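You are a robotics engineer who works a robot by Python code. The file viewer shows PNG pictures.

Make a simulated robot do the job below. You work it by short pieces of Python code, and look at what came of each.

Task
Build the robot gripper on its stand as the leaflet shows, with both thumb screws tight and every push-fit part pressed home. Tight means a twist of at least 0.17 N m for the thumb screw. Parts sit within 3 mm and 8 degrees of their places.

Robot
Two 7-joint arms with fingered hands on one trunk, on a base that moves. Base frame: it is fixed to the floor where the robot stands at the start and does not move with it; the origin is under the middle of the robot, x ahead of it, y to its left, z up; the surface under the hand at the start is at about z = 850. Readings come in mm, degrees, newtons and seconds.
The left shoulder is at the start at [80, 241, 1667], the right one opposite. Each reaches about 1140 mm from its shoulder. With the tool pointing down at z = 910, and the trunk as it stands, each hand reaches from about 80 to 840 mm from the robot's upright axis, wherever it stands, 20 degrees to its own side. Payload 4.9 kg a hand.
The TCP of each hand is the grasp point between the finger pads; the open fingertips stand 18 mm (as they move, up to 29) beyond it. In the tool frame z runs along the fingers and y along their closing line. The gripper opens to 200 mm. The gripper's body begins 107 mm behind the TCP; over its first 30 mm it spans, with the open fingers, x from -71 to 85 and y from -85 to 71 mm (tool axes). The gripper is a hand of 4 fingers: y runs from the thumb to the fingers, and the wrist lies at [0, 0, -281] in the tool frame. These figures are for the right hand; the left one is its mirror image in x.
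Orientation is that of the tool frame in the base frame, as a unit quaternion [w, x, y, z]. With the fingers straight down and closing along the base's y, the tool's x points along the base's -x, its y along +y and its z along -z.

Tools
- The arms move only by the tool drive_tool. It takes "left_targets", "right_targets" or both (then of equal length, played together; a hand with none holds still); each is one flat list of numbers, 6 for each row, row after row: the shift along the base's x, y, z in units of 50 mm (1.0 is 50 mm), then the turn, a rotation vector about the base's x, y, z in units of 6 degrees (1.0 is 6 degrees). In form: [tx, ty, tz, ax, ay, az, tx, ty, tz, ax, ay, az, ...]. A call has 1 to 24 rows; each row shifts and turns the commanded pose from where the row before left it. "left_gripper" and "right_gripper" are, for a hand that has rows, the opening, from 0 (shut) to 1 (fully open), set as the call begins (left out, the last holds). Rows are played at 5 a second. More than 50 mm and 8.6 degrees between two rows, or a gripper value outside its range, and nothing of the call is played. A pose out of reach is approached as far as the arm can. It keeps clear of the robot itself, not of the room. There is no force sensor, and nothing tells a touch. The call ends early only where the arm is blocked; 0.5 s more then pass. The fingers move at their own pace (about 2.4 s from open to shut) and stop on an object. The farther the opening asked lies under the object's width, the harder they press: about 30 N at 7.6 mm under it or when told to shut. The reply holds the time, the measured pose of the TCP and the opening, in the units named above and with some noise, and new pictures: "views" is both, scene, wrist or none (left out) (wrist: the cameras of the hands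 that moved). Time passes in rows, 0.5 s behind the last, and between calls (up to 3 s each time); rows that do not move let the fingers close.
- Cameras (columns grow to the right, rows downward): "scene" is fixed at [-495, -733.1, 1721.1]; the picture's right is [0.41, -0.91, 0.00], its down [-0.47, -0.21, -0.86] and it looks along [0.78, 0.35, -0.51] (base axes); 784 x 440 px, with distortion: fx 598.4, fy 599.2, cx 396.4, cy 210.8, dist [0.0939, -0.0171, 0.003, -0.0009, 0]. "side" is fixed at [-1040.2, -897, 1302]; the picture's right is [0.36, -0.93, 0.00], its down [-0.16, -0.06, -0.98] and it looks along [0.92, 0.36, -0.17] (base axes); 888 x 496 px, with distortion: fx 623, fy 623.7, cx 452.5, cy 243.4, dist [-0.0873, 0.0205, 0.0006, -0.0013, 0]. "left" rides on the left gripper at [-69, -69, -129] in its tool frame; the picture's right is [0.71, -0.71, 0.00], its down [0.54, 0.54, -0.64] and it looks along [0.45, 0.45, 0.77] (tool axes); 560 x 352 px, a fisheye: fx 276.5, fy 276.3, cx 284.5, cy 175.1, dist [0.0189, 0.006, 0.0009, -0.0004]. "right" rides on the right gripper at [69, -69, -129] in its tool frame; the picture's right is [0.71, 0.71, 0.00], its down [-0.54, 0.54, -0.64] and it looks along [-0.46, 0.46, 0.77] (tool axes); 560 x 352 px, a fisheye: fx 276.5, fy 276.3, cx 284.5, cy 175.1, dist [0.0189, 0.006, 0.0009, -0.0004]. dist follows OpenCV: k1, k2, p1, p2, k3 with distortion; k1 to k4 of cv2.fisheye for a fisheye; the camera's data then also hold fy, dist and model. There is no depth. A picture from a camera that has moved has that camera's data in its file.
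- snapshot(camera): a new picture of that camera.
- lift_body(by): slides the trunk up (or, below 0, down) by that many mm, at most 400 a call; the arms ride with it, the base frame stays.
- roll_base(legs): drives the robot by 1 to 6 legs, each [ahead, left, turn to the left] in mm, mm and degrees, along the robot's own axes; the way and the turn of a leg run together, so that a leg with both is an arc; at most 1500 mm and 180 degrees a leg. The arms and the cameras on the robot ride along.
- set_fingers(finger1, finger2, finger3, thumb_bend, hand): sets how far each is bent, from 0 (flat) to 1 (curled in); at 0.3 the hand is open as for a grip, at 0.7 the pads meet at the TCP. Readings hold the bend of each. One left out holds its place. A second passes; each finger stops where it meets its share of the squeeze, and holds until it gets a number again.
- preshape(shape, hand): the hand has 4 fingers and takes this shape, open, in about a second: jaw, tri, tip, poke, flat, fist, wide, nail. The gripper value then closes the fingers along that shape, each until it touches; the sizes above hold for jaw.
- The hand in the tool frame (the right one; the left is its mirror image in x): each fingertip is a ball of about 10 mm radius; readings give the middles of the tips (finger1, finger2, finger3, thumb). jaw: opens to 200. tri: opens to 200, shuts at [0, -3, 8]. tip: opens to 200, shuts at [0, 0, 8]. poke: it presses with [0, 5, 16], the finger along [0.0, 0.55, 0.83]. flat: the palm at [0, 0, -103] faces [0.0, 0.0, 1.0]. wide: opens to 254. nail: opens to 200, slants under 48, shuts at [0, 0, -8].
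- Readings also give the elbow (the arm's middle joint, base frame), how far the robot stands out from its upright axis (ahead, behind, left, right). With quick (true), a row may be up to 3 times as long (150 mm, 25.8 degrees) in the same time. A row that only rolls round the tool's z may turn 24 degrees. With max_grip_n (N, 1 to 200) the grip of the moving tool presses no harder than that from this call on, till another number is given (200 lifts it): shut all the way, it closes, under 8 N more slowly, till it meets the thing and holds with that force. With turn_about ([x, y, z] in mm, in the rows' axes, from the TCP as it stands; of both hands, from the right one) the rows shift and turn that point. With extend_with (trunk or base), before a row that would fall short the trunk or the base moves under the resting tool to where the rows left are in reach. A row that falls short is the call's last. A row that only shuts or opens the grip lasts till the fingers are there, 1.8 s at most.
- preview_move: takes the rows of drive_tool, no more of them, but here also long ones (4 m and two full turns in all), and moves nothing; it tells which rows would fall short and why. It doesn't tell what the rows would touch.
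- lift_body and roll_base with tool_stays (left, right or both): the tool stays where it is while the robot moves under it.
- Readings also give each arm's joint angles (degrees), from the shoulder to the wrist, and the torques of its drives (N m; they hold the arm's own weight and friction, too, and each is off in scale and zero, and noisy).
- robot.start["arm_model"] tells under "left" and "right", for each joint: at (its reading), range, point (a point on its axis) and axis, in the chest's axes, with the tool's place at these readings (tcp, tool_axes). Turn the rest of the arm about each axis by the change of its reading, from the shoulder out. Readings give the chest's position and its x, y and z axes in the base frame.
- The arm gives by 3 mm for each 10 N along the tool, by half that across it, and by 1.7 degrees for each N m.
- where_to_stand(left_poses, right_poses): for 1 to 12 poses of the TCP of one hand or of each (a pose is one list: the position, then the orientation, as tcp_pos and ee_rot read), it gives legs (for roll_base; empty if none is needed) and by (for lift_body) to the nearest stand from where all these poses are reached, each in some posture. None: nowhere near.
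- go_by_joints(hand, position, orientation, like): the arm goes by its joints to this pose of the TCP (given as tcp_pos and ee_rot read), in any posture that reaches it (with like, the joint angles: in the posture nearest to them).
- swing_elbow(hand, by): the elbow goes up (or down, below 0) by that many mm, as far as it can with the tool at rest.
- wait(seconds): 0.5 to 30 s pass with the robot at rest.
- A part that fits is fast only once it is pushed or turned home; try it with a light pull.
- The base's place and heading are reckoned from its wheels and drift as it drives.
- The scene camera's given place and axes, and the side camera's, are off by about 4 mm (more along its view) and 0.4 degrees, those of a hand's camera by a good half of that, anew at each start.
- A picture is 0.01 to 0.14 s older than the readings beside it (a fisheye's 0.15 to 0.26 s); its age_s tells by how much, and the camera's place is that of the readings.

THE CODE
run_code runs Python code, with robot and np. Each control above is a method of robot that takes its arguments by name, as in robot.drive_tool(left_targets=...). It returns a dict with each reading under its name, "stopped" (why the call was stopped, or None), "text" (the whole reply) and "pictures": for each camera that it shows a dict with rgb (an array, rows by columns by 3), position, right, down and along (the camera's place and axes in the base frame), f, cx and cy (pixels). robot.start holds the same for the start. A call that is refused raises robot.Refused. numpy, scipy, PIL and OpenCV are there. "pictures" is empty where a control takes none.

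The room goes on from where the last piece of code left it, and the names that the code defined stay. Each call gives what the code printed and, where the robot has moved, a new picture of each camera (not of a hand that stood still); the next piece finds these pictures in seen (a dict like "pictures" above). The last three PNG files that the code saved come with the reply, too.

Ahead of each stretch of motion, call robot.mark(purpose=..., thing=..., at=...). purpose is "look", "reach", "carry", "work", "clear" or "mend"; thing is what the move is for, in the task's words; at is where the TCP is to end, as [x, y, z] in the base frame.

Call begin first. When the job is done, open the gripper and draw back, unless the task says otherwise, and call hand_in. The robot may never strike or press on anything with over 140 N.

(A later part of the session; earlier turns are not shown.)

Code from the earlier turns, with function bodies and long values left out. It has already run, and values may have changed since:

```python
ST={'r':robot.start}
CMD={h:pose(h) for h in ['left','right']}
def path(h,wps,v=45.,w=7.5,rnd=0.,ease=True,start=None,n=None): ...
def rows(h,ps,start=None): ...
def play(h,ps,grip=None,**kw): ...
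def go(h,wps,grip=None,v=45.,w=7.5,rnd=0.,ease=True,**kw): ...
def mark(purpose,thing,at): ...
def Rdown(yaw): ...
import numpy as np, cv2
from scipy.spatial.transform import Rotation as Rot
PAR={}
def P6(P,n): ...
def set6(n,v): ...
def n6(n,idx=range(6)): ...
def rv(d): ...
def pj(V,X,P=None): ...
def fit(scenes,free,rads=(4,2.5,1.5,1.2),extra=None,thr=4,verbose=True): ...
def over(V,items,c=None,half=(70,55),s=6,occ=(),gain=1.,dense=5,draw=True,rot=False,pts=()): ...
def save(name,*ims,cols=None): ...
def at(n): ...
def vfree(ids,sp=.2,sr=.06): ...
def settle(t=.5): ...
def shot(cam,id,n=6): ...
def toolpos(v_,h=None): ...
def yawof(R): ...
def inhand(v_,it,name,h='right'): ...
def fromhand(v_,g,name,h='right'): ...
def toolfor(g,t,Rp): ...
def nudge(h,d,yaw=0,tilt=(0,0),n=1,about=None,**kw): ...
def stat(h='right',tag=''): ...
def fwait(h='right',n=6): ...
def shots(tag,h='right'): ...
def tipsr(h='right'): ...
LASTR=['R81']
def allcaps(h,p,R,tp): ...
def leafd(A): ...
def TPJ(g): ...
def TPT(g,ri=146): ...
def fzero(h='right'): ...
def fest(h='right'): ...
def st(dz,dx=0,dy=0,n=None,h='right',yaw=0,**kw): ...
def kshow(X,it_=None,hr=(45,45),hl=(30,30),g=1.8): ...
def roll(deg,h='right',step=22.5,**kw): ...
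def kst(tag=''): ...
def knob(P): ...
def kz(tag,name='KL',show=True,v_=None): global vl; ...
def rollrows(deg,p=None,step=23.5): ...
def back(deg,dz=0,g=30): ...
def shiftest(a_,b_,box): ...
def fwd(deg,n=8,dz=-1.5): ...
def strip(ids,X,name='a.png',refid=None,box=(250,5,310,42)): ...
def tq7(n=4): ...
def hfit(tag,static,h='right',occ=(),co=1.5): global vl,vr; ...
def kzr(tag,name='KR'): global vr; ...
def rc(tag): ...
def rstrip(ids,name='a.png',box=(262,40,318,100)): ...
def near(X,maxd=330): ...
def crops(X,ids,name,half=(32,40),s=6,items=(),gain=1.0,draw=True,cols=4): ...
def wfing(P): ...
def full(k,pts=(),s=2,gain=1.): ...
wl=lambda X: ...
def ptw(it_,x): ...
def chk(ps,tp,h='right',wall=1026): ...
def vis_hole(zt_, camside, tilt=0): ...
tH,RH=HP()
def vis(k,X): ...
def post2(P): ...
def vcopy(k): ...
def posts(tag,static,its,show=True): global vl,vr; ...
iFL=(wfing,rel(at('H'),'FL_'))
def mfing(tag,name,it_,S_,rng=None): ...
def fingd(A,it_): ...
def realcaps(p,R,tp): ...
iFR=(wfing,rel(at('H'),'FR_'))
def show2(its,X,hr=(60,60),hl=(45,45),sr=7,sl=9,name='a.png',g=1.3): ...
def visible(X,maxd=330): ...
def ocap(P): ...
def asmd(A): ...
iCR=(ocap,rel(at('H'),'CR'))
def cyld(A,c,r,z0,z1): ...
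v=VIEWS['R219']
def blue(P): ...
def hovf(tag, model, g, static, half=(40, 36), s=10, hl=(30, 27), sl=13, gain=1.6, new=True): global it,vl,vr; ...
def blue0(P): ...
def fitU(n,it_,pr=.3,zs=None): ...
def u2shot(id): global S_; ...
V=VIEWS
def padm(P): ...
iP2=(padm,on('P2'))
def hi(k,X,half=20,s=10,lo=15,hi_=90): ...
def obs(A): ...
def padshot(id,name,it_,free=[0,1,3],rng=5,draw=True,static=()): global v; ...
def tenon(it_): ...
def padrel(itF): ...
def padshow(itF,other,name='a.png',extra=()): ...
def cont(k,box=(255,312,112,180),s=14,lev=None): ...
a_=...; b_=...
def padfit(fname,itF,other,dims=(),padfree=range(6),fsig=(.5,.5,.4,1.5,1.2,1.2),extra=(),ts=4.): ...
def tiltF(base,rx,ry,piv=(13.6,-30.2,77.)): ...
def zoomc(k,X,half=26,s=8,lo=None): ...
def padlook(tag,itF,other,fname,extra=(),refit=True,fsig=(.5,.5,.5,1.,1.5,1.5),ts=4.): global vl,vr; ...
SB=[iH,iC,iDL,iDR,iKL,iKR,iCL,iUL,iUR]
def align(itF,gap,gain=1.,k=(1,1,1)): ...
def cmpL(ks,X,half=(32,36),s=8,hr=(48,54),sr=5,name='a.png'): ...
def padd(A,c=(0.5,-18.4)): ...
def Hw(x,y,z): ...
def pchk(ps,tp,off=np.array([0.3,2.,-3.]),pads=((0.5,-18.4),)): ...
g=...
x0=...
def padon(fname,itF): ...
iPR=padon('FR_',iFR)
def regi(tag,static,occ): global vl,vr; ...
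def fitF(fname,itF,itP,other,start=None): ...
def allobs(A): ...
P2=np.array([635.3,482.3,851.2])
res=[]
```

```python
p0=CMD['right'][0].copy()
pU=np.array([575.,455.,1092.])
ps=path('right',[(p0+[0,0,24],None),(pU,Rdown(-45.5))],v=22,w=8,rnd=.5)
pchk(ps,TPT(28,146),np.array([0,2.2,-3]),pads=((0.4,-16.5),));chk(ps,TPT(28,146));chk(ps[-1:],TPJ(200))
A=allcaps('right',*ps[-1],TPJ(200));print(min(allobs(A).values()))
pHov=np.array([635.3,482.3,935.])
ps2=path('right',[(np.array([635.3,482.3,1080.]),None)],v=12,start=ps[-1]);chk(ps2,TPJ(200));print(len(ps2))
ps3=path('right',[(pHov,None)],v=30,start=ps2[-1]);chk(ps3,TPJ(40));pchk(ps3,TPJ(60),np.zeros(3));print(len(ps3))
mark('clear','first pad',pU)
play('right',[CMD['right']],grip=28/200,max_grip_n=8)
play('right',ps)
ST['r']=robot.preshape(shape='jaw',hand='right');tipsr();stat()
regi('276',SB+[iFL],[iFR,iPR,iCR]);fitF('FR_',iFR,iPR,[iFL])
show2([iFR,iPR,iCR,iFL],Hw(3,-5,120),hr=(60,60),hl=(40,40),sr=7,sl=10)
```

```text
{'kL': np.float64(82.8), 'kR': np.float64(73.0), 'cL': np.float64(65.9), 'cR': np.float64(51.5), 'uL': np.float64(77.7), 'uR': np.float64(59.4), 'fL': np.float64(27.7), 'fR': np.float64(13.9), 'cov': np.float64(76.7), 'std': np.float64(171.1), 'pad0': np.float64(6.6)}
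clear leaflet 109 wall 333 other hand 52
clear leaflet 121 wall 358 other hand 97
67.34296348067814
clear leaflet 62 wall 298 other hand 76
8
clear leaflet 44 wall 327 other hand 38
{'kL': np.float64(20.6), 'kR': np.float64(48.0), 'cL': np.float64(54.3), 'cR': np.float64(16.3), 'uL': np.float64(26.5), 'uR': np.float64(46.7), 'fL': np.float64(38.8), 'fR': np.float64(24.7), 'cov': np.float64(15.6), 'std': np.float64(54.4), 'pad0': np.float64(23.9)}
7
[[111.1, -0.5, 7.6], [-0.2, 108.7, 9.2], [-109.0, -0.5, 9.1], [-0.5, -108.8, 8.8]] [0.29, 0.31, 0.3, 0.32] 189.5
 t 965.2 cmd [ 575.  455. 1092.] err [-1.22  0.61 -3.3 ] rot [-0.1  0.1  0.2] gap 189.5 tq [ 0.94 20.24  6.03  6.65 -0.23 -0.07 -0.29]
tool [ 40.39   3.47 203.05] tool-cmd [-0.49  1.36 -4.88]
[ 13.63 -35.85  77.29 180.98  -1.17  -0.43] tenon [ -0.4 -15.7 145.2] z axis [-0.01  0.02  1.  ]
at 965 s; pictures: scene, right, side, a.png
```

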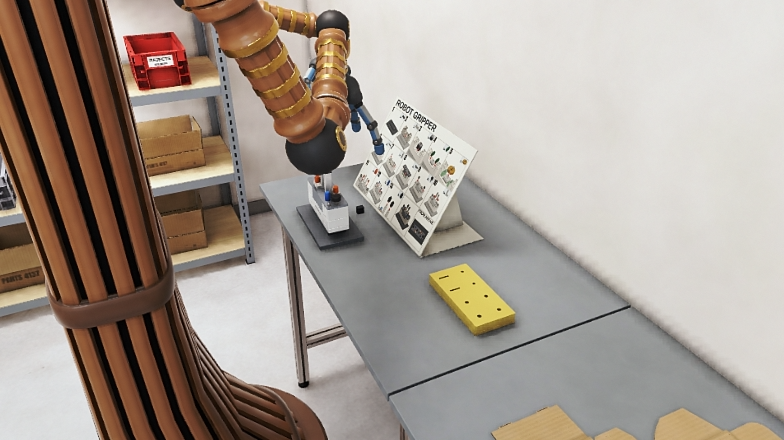

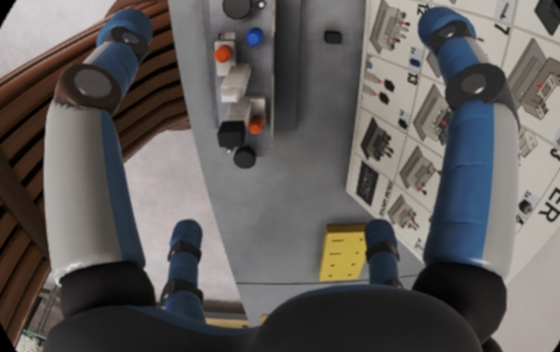

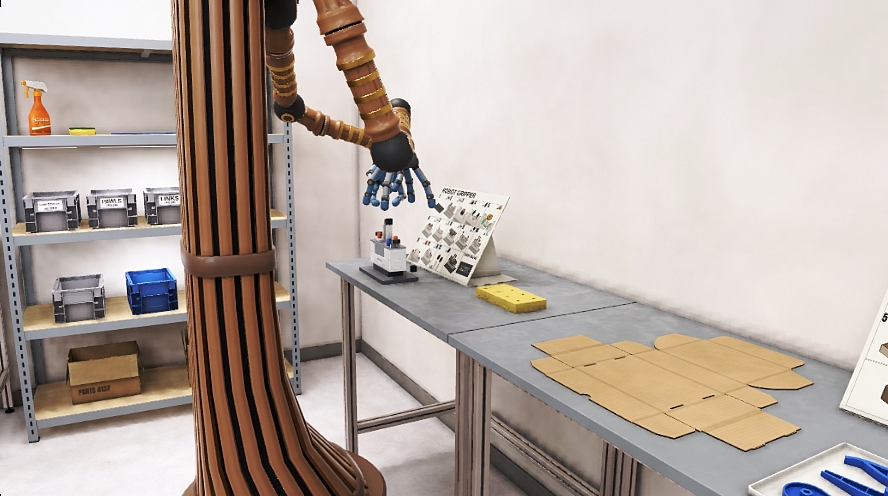

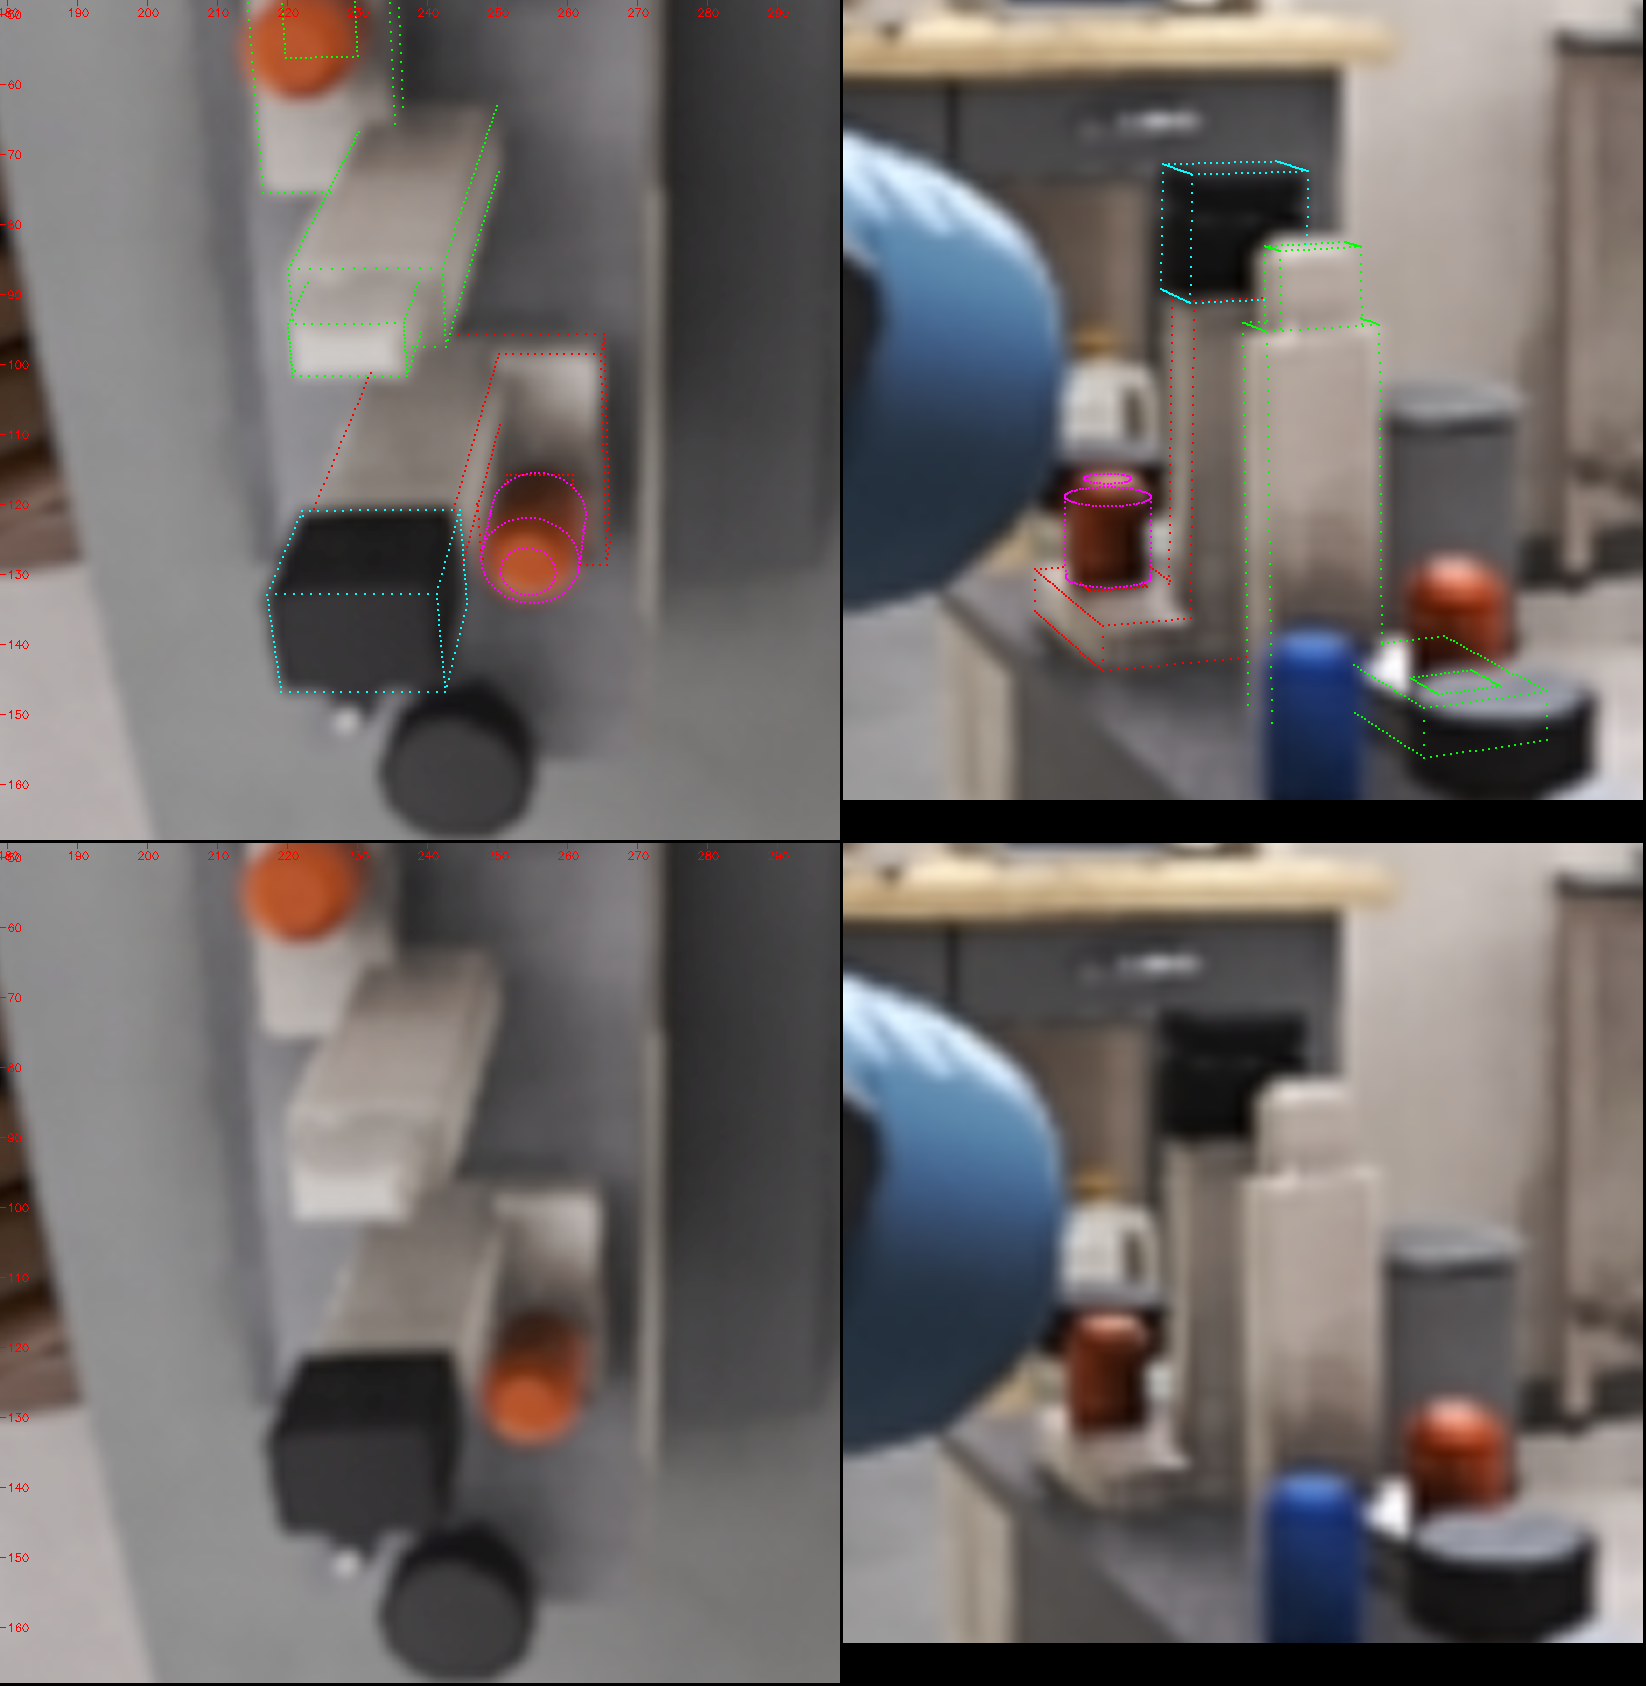

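```python
pHov=np.array([635.3,482.3,915.])
ps=path('right',[(np.array([635.3,482.3,1080.]),None)],v=9,ease=False)
ps=ps+path('right',[(pHov,None)],v=30,start=ps[-1]);print(len(ps))
mark('reach','second pad',[635.3,482.3,874])
play('right',ps,grip=36/200,max_grip_n=8);settle();tipsr()
padshot('R277','P2',iP2,static=SB)
```

```text
16
[[28.0, 0.1, 7.8], [0.0, 27.1, 8.3], [-27.6, -0.2, 8.3], [0.4, -27.6, 7.8]] [0.63, 0.63, 0.63, 0.63] 36.7
[635.67 483.88   0.    -1.98   0.     0.  ] in tool [ 0.27  1.87 59.32] tool-cmd [-1.09  2.27 -4.48] yaw -45.41008760377629
at 970 s; pictures: scene, right, side, a.png
```

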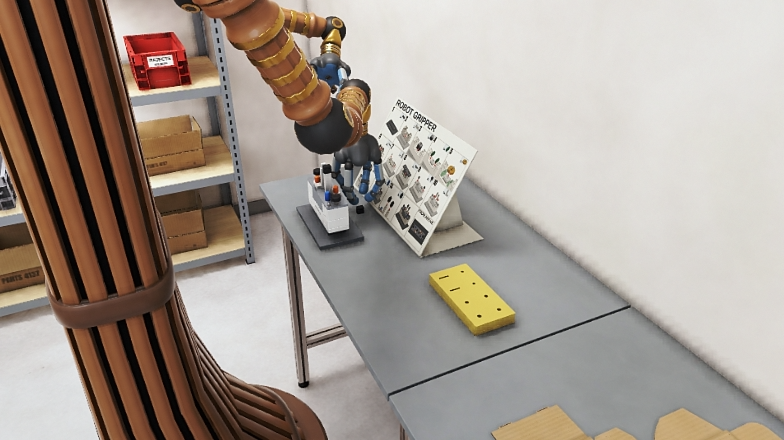

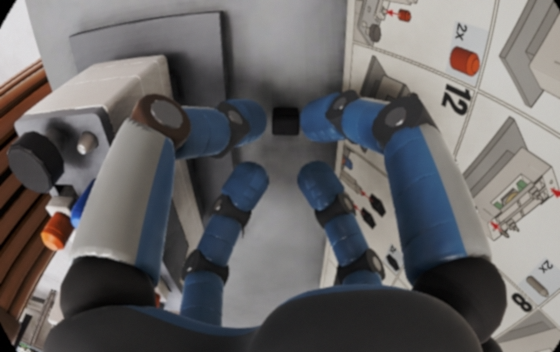

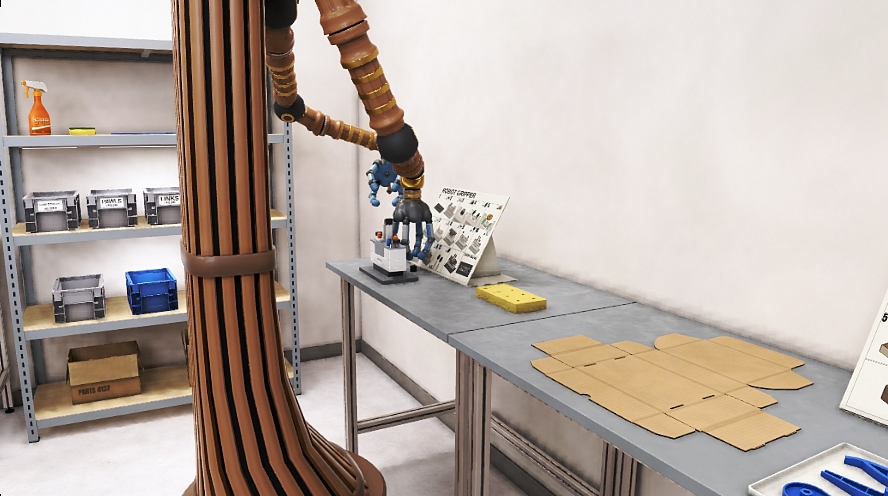

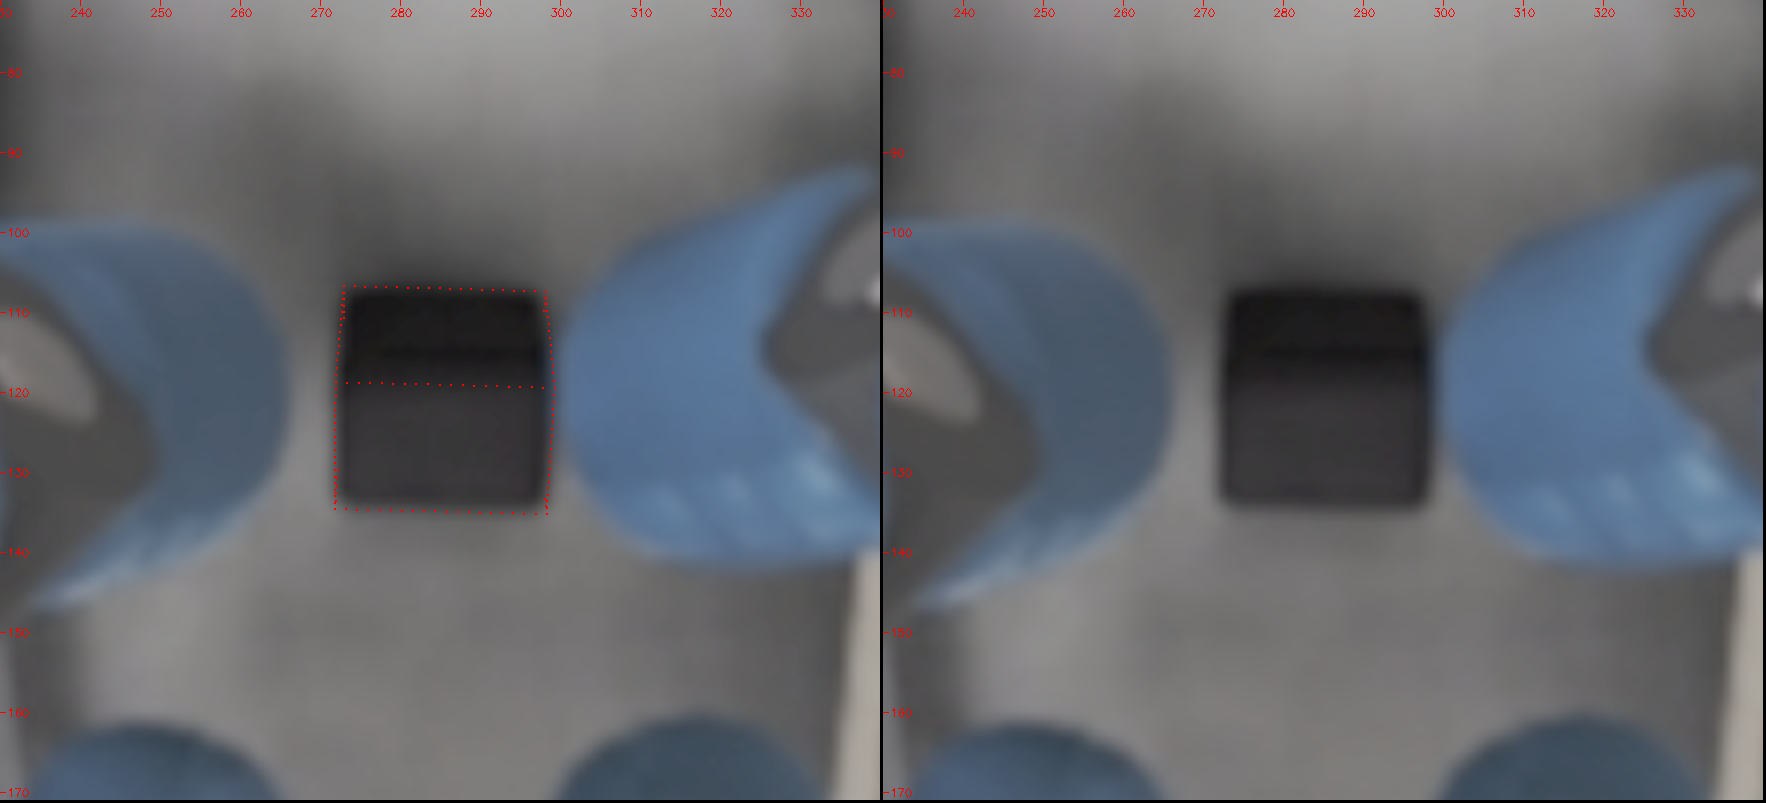

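```python
p0=CMD['right'][0]
go('right',[(np.array([p0[0]+1.3,p0[1]-0.7,877.]),Rdown(-46.0))],v=11);settle();tipsr();fzero()
padshot('R278','P2',iP2,static=SB,rng=2)
```

```text
[[28.0, 0.1, 7.8], [0.0, 27.1, 8.3], [-27.6, -0.2, 8.3], [0.4, -27.6, 7.8]] [0.63, 0.63, 0.63, 0.63] 36.7
[635.67 483.55   0.     0.16   0.     0.  ] in tool [ 0.82  0.49 20.38] tool-cmd [-1.82  1.86 -5.43] yaw -45.84816029457699
at 972 s; pictures: scene, right, side, a.png
```

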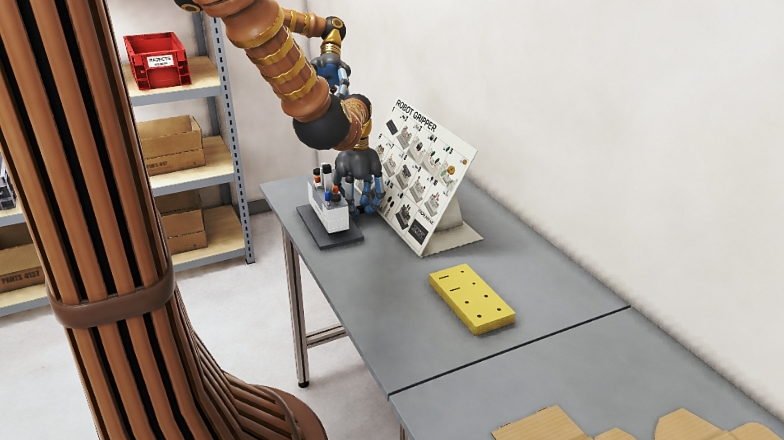

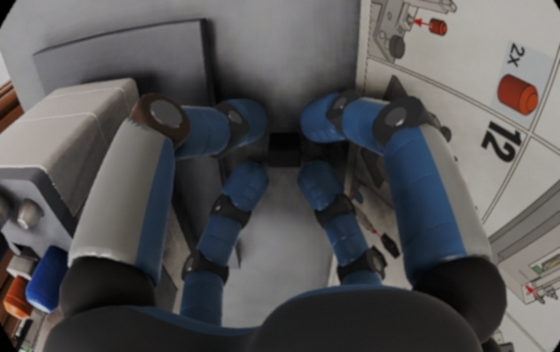

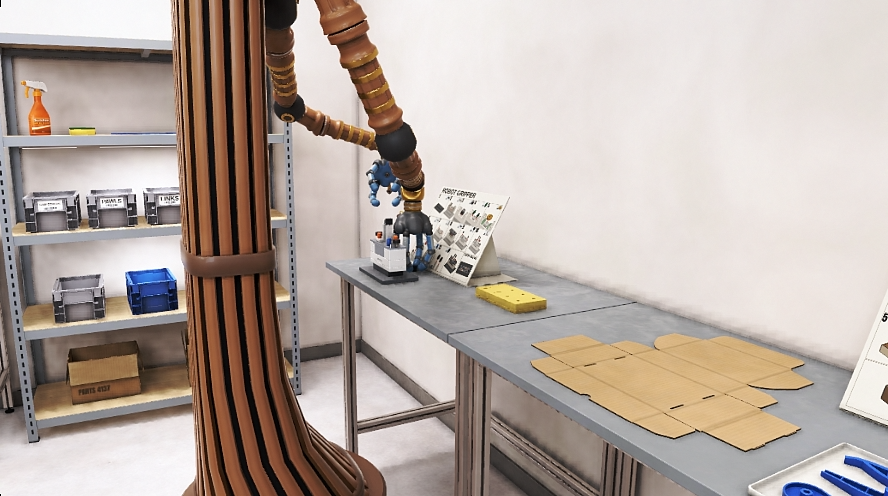

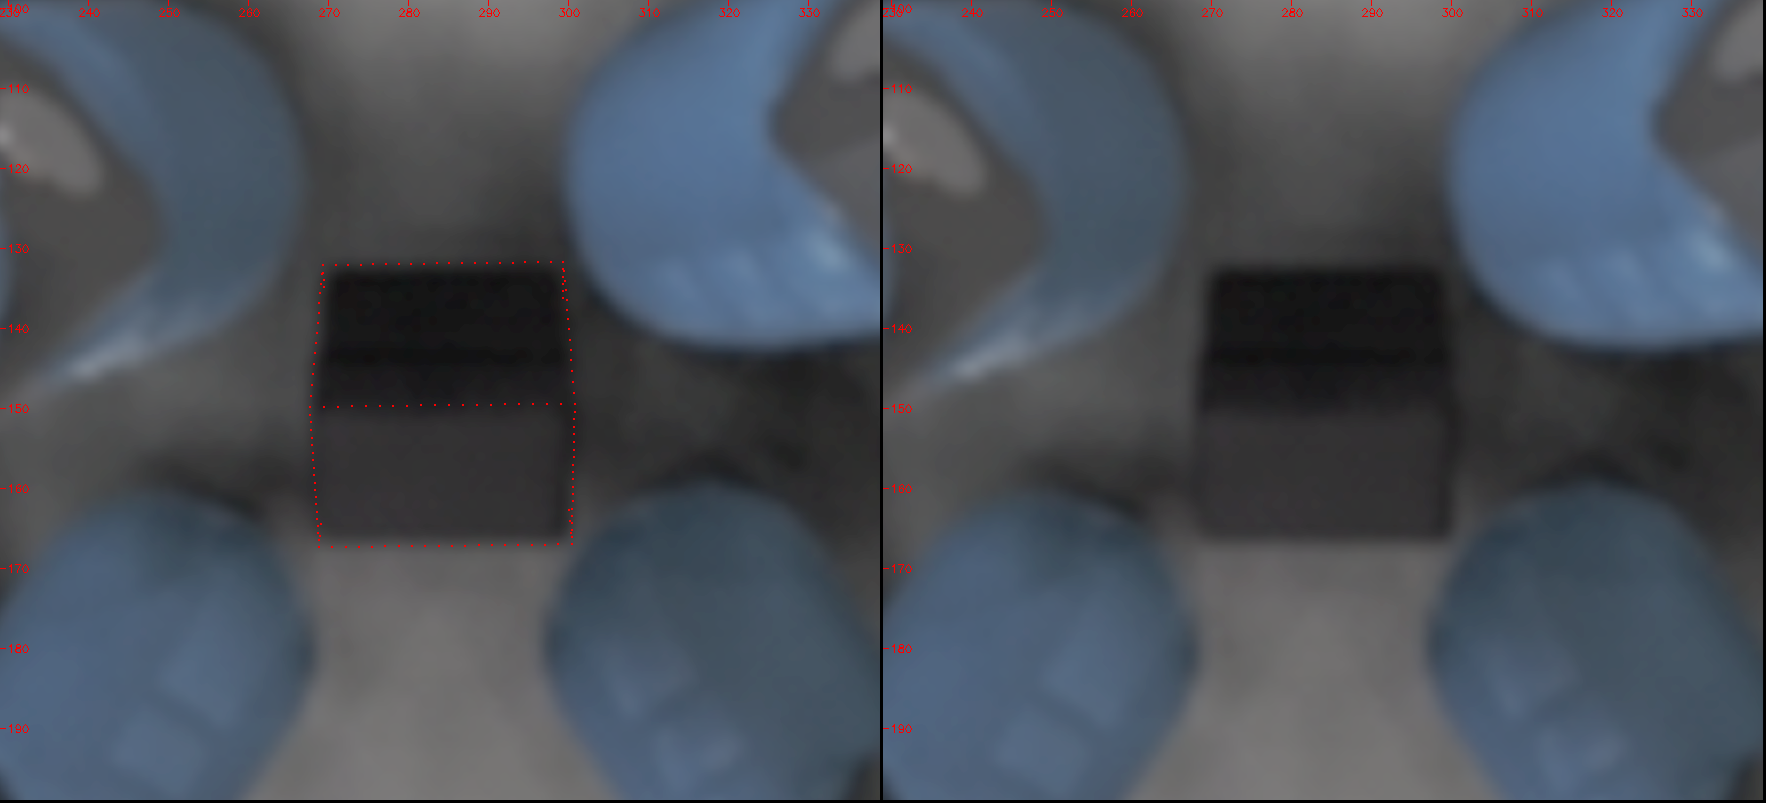

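```python
nudge('right',[0.8,0.1,0.7],yaw=0.5,n=1)
play('right',[CMD['right']],grip=0,max_grip_n=5);fwait();tipsr();print(fest())
k0=P6(PAR,'P2').copy()
padshot('R279','P2',iP2,static=SB,rng=0)
```

```text
[[18.9, 0.3, 8.3], [-0.3, 18.9, 7.7], [-19.7, -0.2, 8.6], [-0.1, -19.8, 8.0]] [0.66, 0.66, 0.66, 0.65] 20.9
[-0.43 -0.57  0.11]
[636.56 485.2    0.    -2.78   0.     0.  ] in tool [-0.37 -1.53 22.8 ] tool-cmd [ 0.49  2.79 -3.71] yaw -45.33233460505118
at 974 s; pictures: scene, right, side, a.png
```

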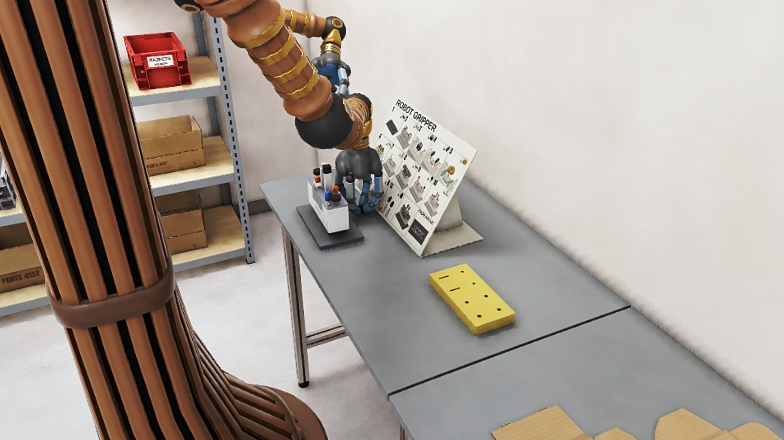

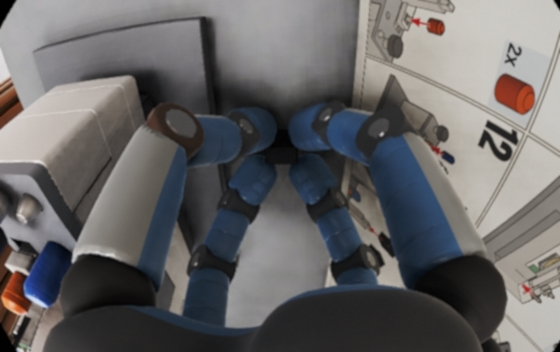

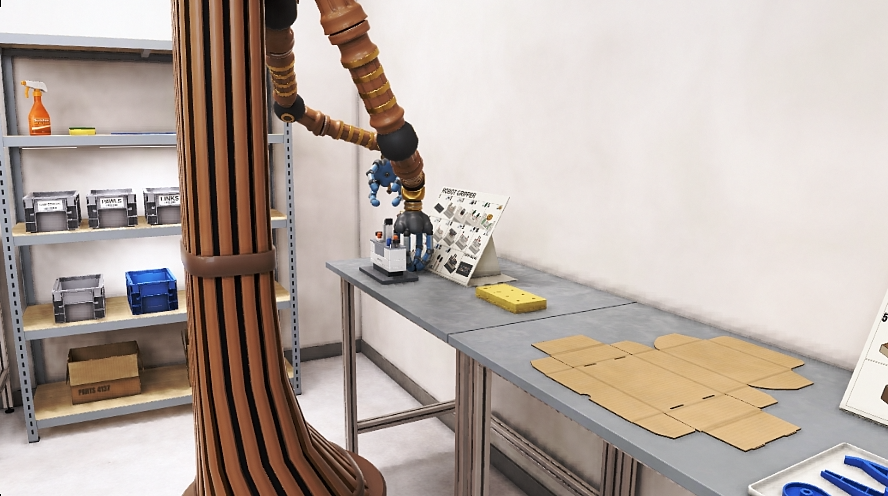

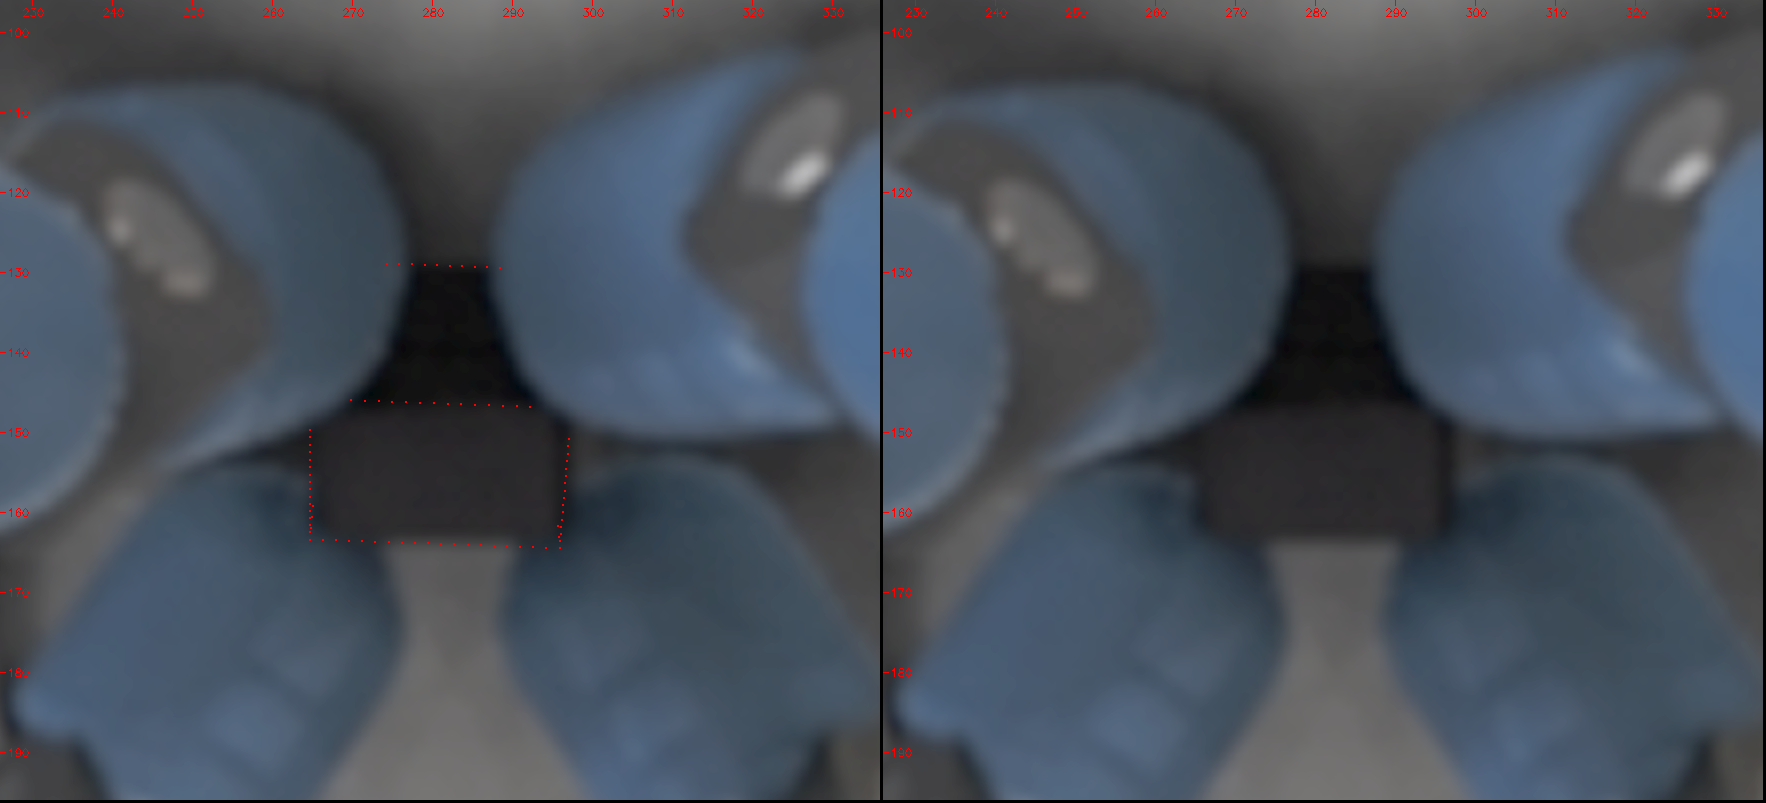

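```python
v279=v
set6('P2',[636.3,484.6,0,-0.3,0,0]);fit([(v,[iP2])],n6('P2',[0,1]),rads=(2.5,1.5,1.2),thr=3,verbose=False);print(P6(PAR,'P2'))
inhand(v,iP2,'gP')
c,RT=tenon(iFL);print((c-tH)@RH, np.degrees(Rot.from_matrix(RH.T@RT).as_rotvec()))
pT,RTl=toolfor('gP',c+RT[:,2]*7,RT);print(pT,yawof(RTl),RTl[:,2])
OFF=np.array([0.,2.3,-4.])
p0=CMD['right'][0]
ps=path('right',[(p0+[0,0,12],None)],v=6,ease=False)
ps+=path('right',[(np.array([630,483,1055.]),None),(pT-OFF+[25,3,22],RTl),(pT-OFF+[0,0,12],RTl),(pT-OFF,RTl)],v=30,w=5,rnd=.5,start=ps[-1])
pchk(ps[2:],TPJ(20),OFF,pads=((0.2,-16),));chk(ps,TPJ(20));print(len(ps))
for p_,R_ in ps[-8:]: print(((p_+OFF-tH)@RH).round(1))
print(robot.preview_move(right_targets=rows('right',ps))['text'][:300])
```

```text
[636.52 485.14   0.    -0.3    0.     0.  ]
gP [ -1.52  -0.45 -22.8   45.03   0.18   0.22]
[ -0.28  16.33 145.49] [ 0.98  0.32 -0.21]
[ 535.77  469.3  1059.34] -47.06995984015261 [-0.    0.01 -1.  ]
{'kL': np.float64(31.0), 'kR': np.float64(64.4), 'cL': np.float64(56.5), 'cR': np.float64(31.4), 'uL': np.float64(29.4), 'uR': np.float64(61.5), 'fL': np.float64(15.8), 'fR': np.float64(16.0), 'cov': np.float64(15.8), 'std': np.float64(26.1), 'pad0': np.float64(6.7)}
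clear leaflet 24 wall 327 other hand 39
13
[ 97.7  33.8 104.8]
[ 96.4  34.  134.6]
[ 92.4  33.5 162.7]
[ 70.2  28.7 177.8]
[ 43.4  22.8 189.7]
[ 16.3  17.5 192.9]
[  1.7  15.2 182.5]
[  1.3  15.2 175.3]
every row is in reach
right fingertips at the last pose, as now bent (base frame): [[730.0, 16.0, 1053.0], [712.0, -4.0, 1053.0], [691.0, 14.0, 1053.0], [710.0, 35.0, 1053.0]]
at 974 s; pictures: scene, side
```

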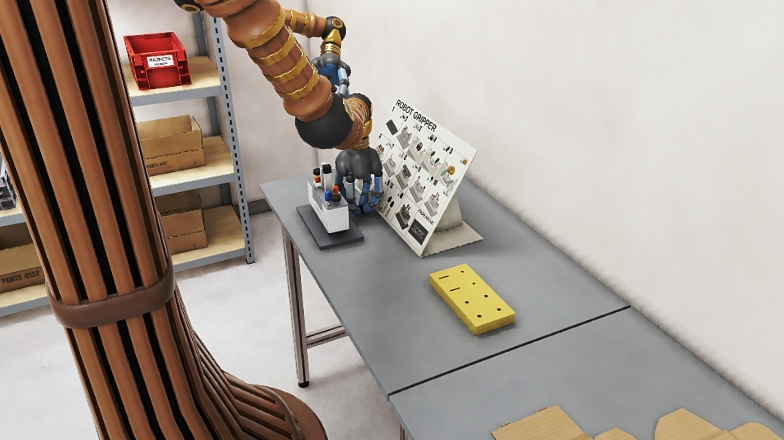

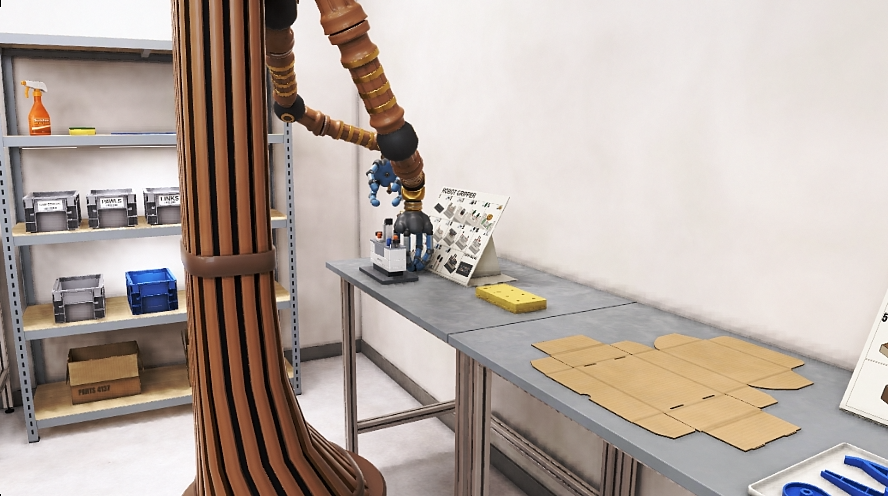

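```python
mark('carry','second pad',pT-[0,0,18])
play('right',[CMD['right']],max_grip_n=12);
play('right',ps);settle();tipsr();fzero()
vr,vl=shots('280');set6('v_'+vr['id'],P6(PAR,'v_'+LASTR[0])*[0,0,0,0,0,1]);LASTR[0]=vr['id']
iX=(padm,at('X'));fromhand(vr,'gP','X')
fit([(vr,SB+[iFL,iCR],[iX,iFR,iPR]),(vl,SB+[iFL,iCR],[iX,iFR,iPR])],vfree([vr['id'],vl['id']],1.5,.3),rads=(3.5,2,1.3),verbose=False);fromhand(vr,'gP','X')
padrel(iFL);print('tool-cmd',toolpos(vr)[0]-CMD['right'][0])
show2([iX,iFL,iFR,iPR],P6(PAR,'X')[:3]-[0,0,5],hr=(45,50),hl=(28,30),sr=8,sl=13)
```

```text
[[17.9, 0.6, 7.0], [0.1, 18.6, 7.8], [-20.1, 0.0, 8.5], [0.2, -19.3, 6.4]] [0.67, 0.67, 0.66, 0.65] 21.2
tenon [ -0.28  16.33 145.49] [ 0.98  0.32 -0.21] | pad [ -0.4   15.56 151.71  -0.05   0.23   0.63] | pad-tenon [-0.11 -0.77  6.23] [-0.74  0.33  0.16]
tool-cmd [-0.04  1.95 -4.77]
at 979 s; pictures: scene, right, side, a.png
```

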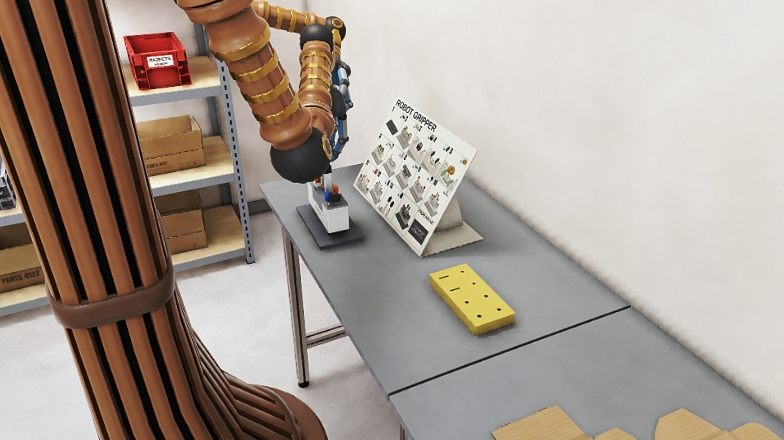

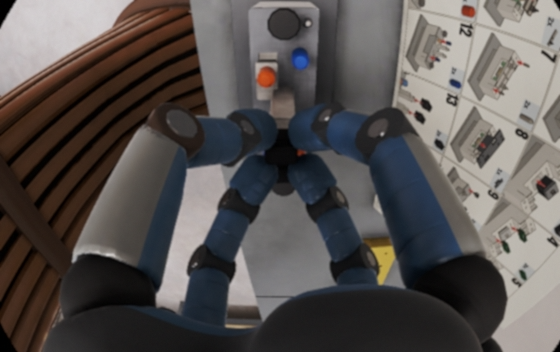

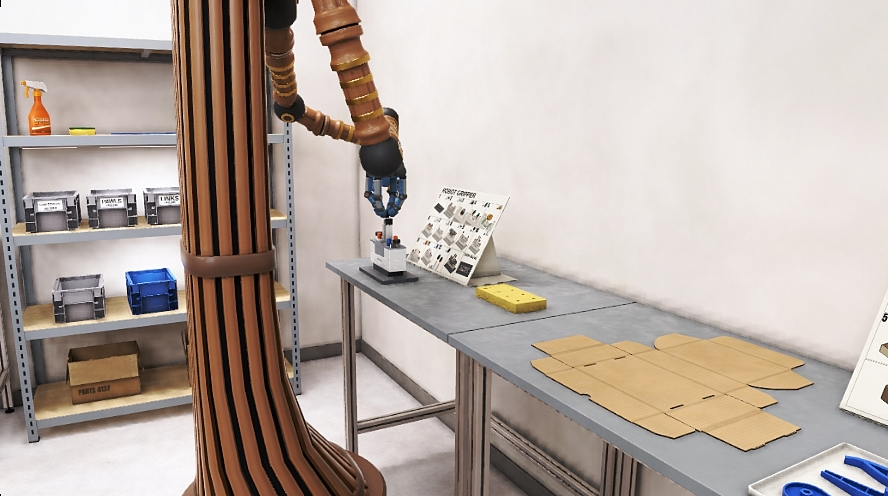

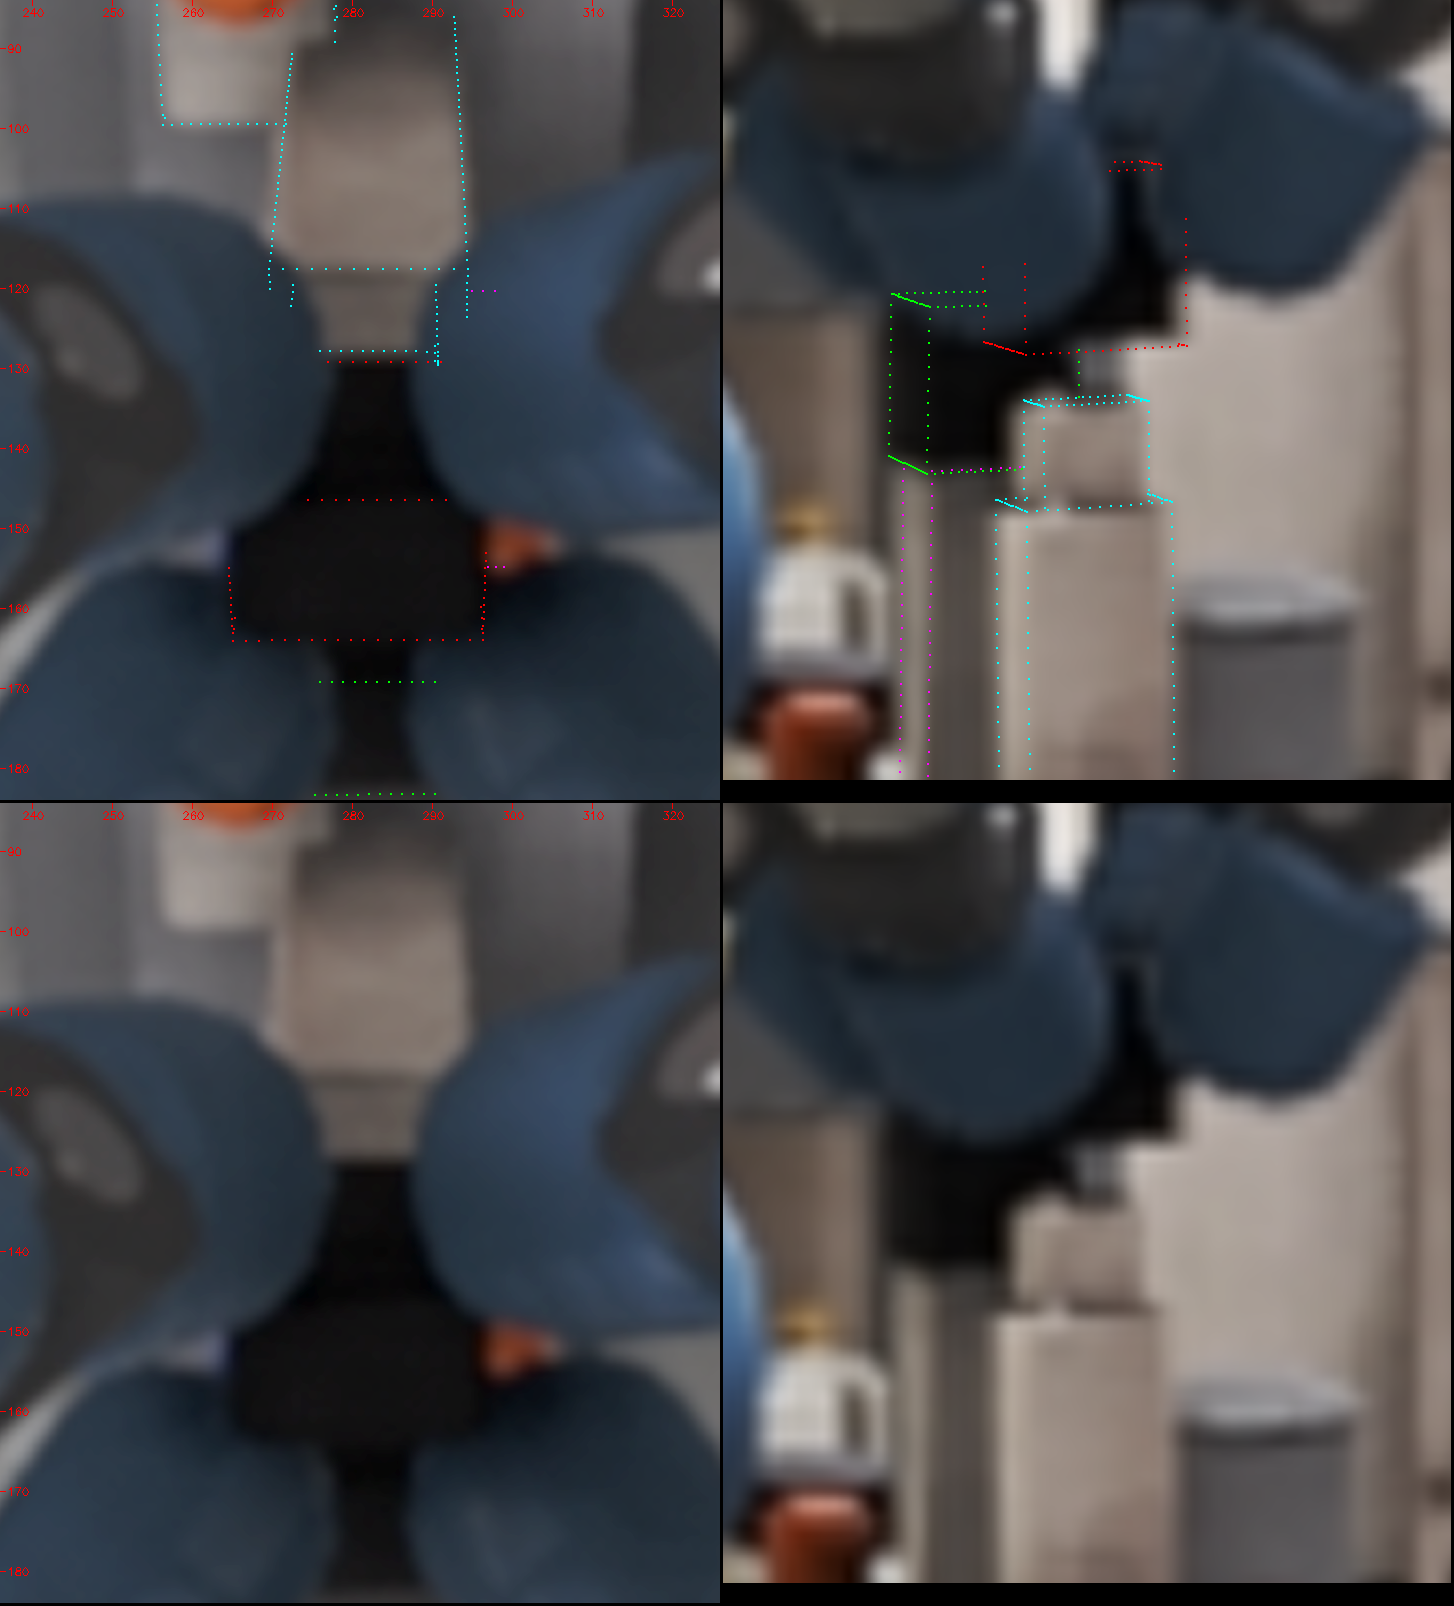

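```python
import matplotlib;matplotlib.use('Agg');import matplotlib.pyplot as plt
vr=shot('right','R280b',16);set6('v_R280b',P6(PAR,'v_R280'));vl=shot('left','L280b',20);set6('v_L280b',P6(PAR,'v_L280'))
fit([(vr,SB+[iFL,iCR],[iX,iFR,iPR]),(vl,SB+[iFL,iCR],[iX,iFR,iPR])],vfree([vr['id'],vl['id']],1.5,.3),rads=(2,1.3),verbose=False);fromhand(vr,'gP','X');padrel(iFL)
fig,ax=plt.subplots(2,2,figsize=(16,10))
for k in['R278','R279','R280b']:
    g=V[k]['rgb'].astype(float).mean(2)
    ax[0,0].plot(np.arange(105,175),g[105:175,279:286].mean(1),'.-',label=k)
    ax[0,1].plot(np.arange(256,306),g[152:155,256:306].mean(0),'.-',label=k)
ax[0,0].set_ylim(0,130);ax[0,0].legend();ax[0,0].grid();ax[0,1].grid()
g=V['R280b']['rgb'].astype(float).mean(2)
for r_ in(94,100,104,107): ax[1,0].plot(np.arange(250,302),g[r_:r_+2,250:302].mean(0),'.-',label=str(r_))
ax[1,0].legend();ax[1,0].grid()
c=pj(vl,P6(PAR,'X')[None,:3])[0];print(c)
g=V['L280b']['rgb'].astype(float).mean(2);x0=int(c[0])-16
for r_ in(2,0,-6,-8,-14,-20,-28): ax[1,1].plot(np.arange(x0,x0+32),g[int(c[1])+r_:int(c[1])+r_+2,x0:x0+32].mean(0),'.-',label=str(int(c[1])+r_))
ax[1,1].legend();ax[1,1].grid();plt.tight_layout();plt.savefig('b.png',dpi=90);plt.close()
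a_=over(vr,[],c=(282,135),half=(34,45),s=11,draw=False,gain=3.0);b_=over(vl,[],c=c+[0,-5],half=(24,30),s=16,rot=True,draw=False,gain=1.6)
save('a.png',a_,b_,cols=2)
```

```text
Traceback (most recent call last):
  File "code439", line 1, in <module>
    import matplotlib;matplotlib.use('Agg');import matplotlib.pyplot as plt
    ^^^^^^^^^^^^^^^^^
ModuleNotFoundError: No module named 'matplotlib'
at 979 s; pictures: none, as the robot has not moved
```

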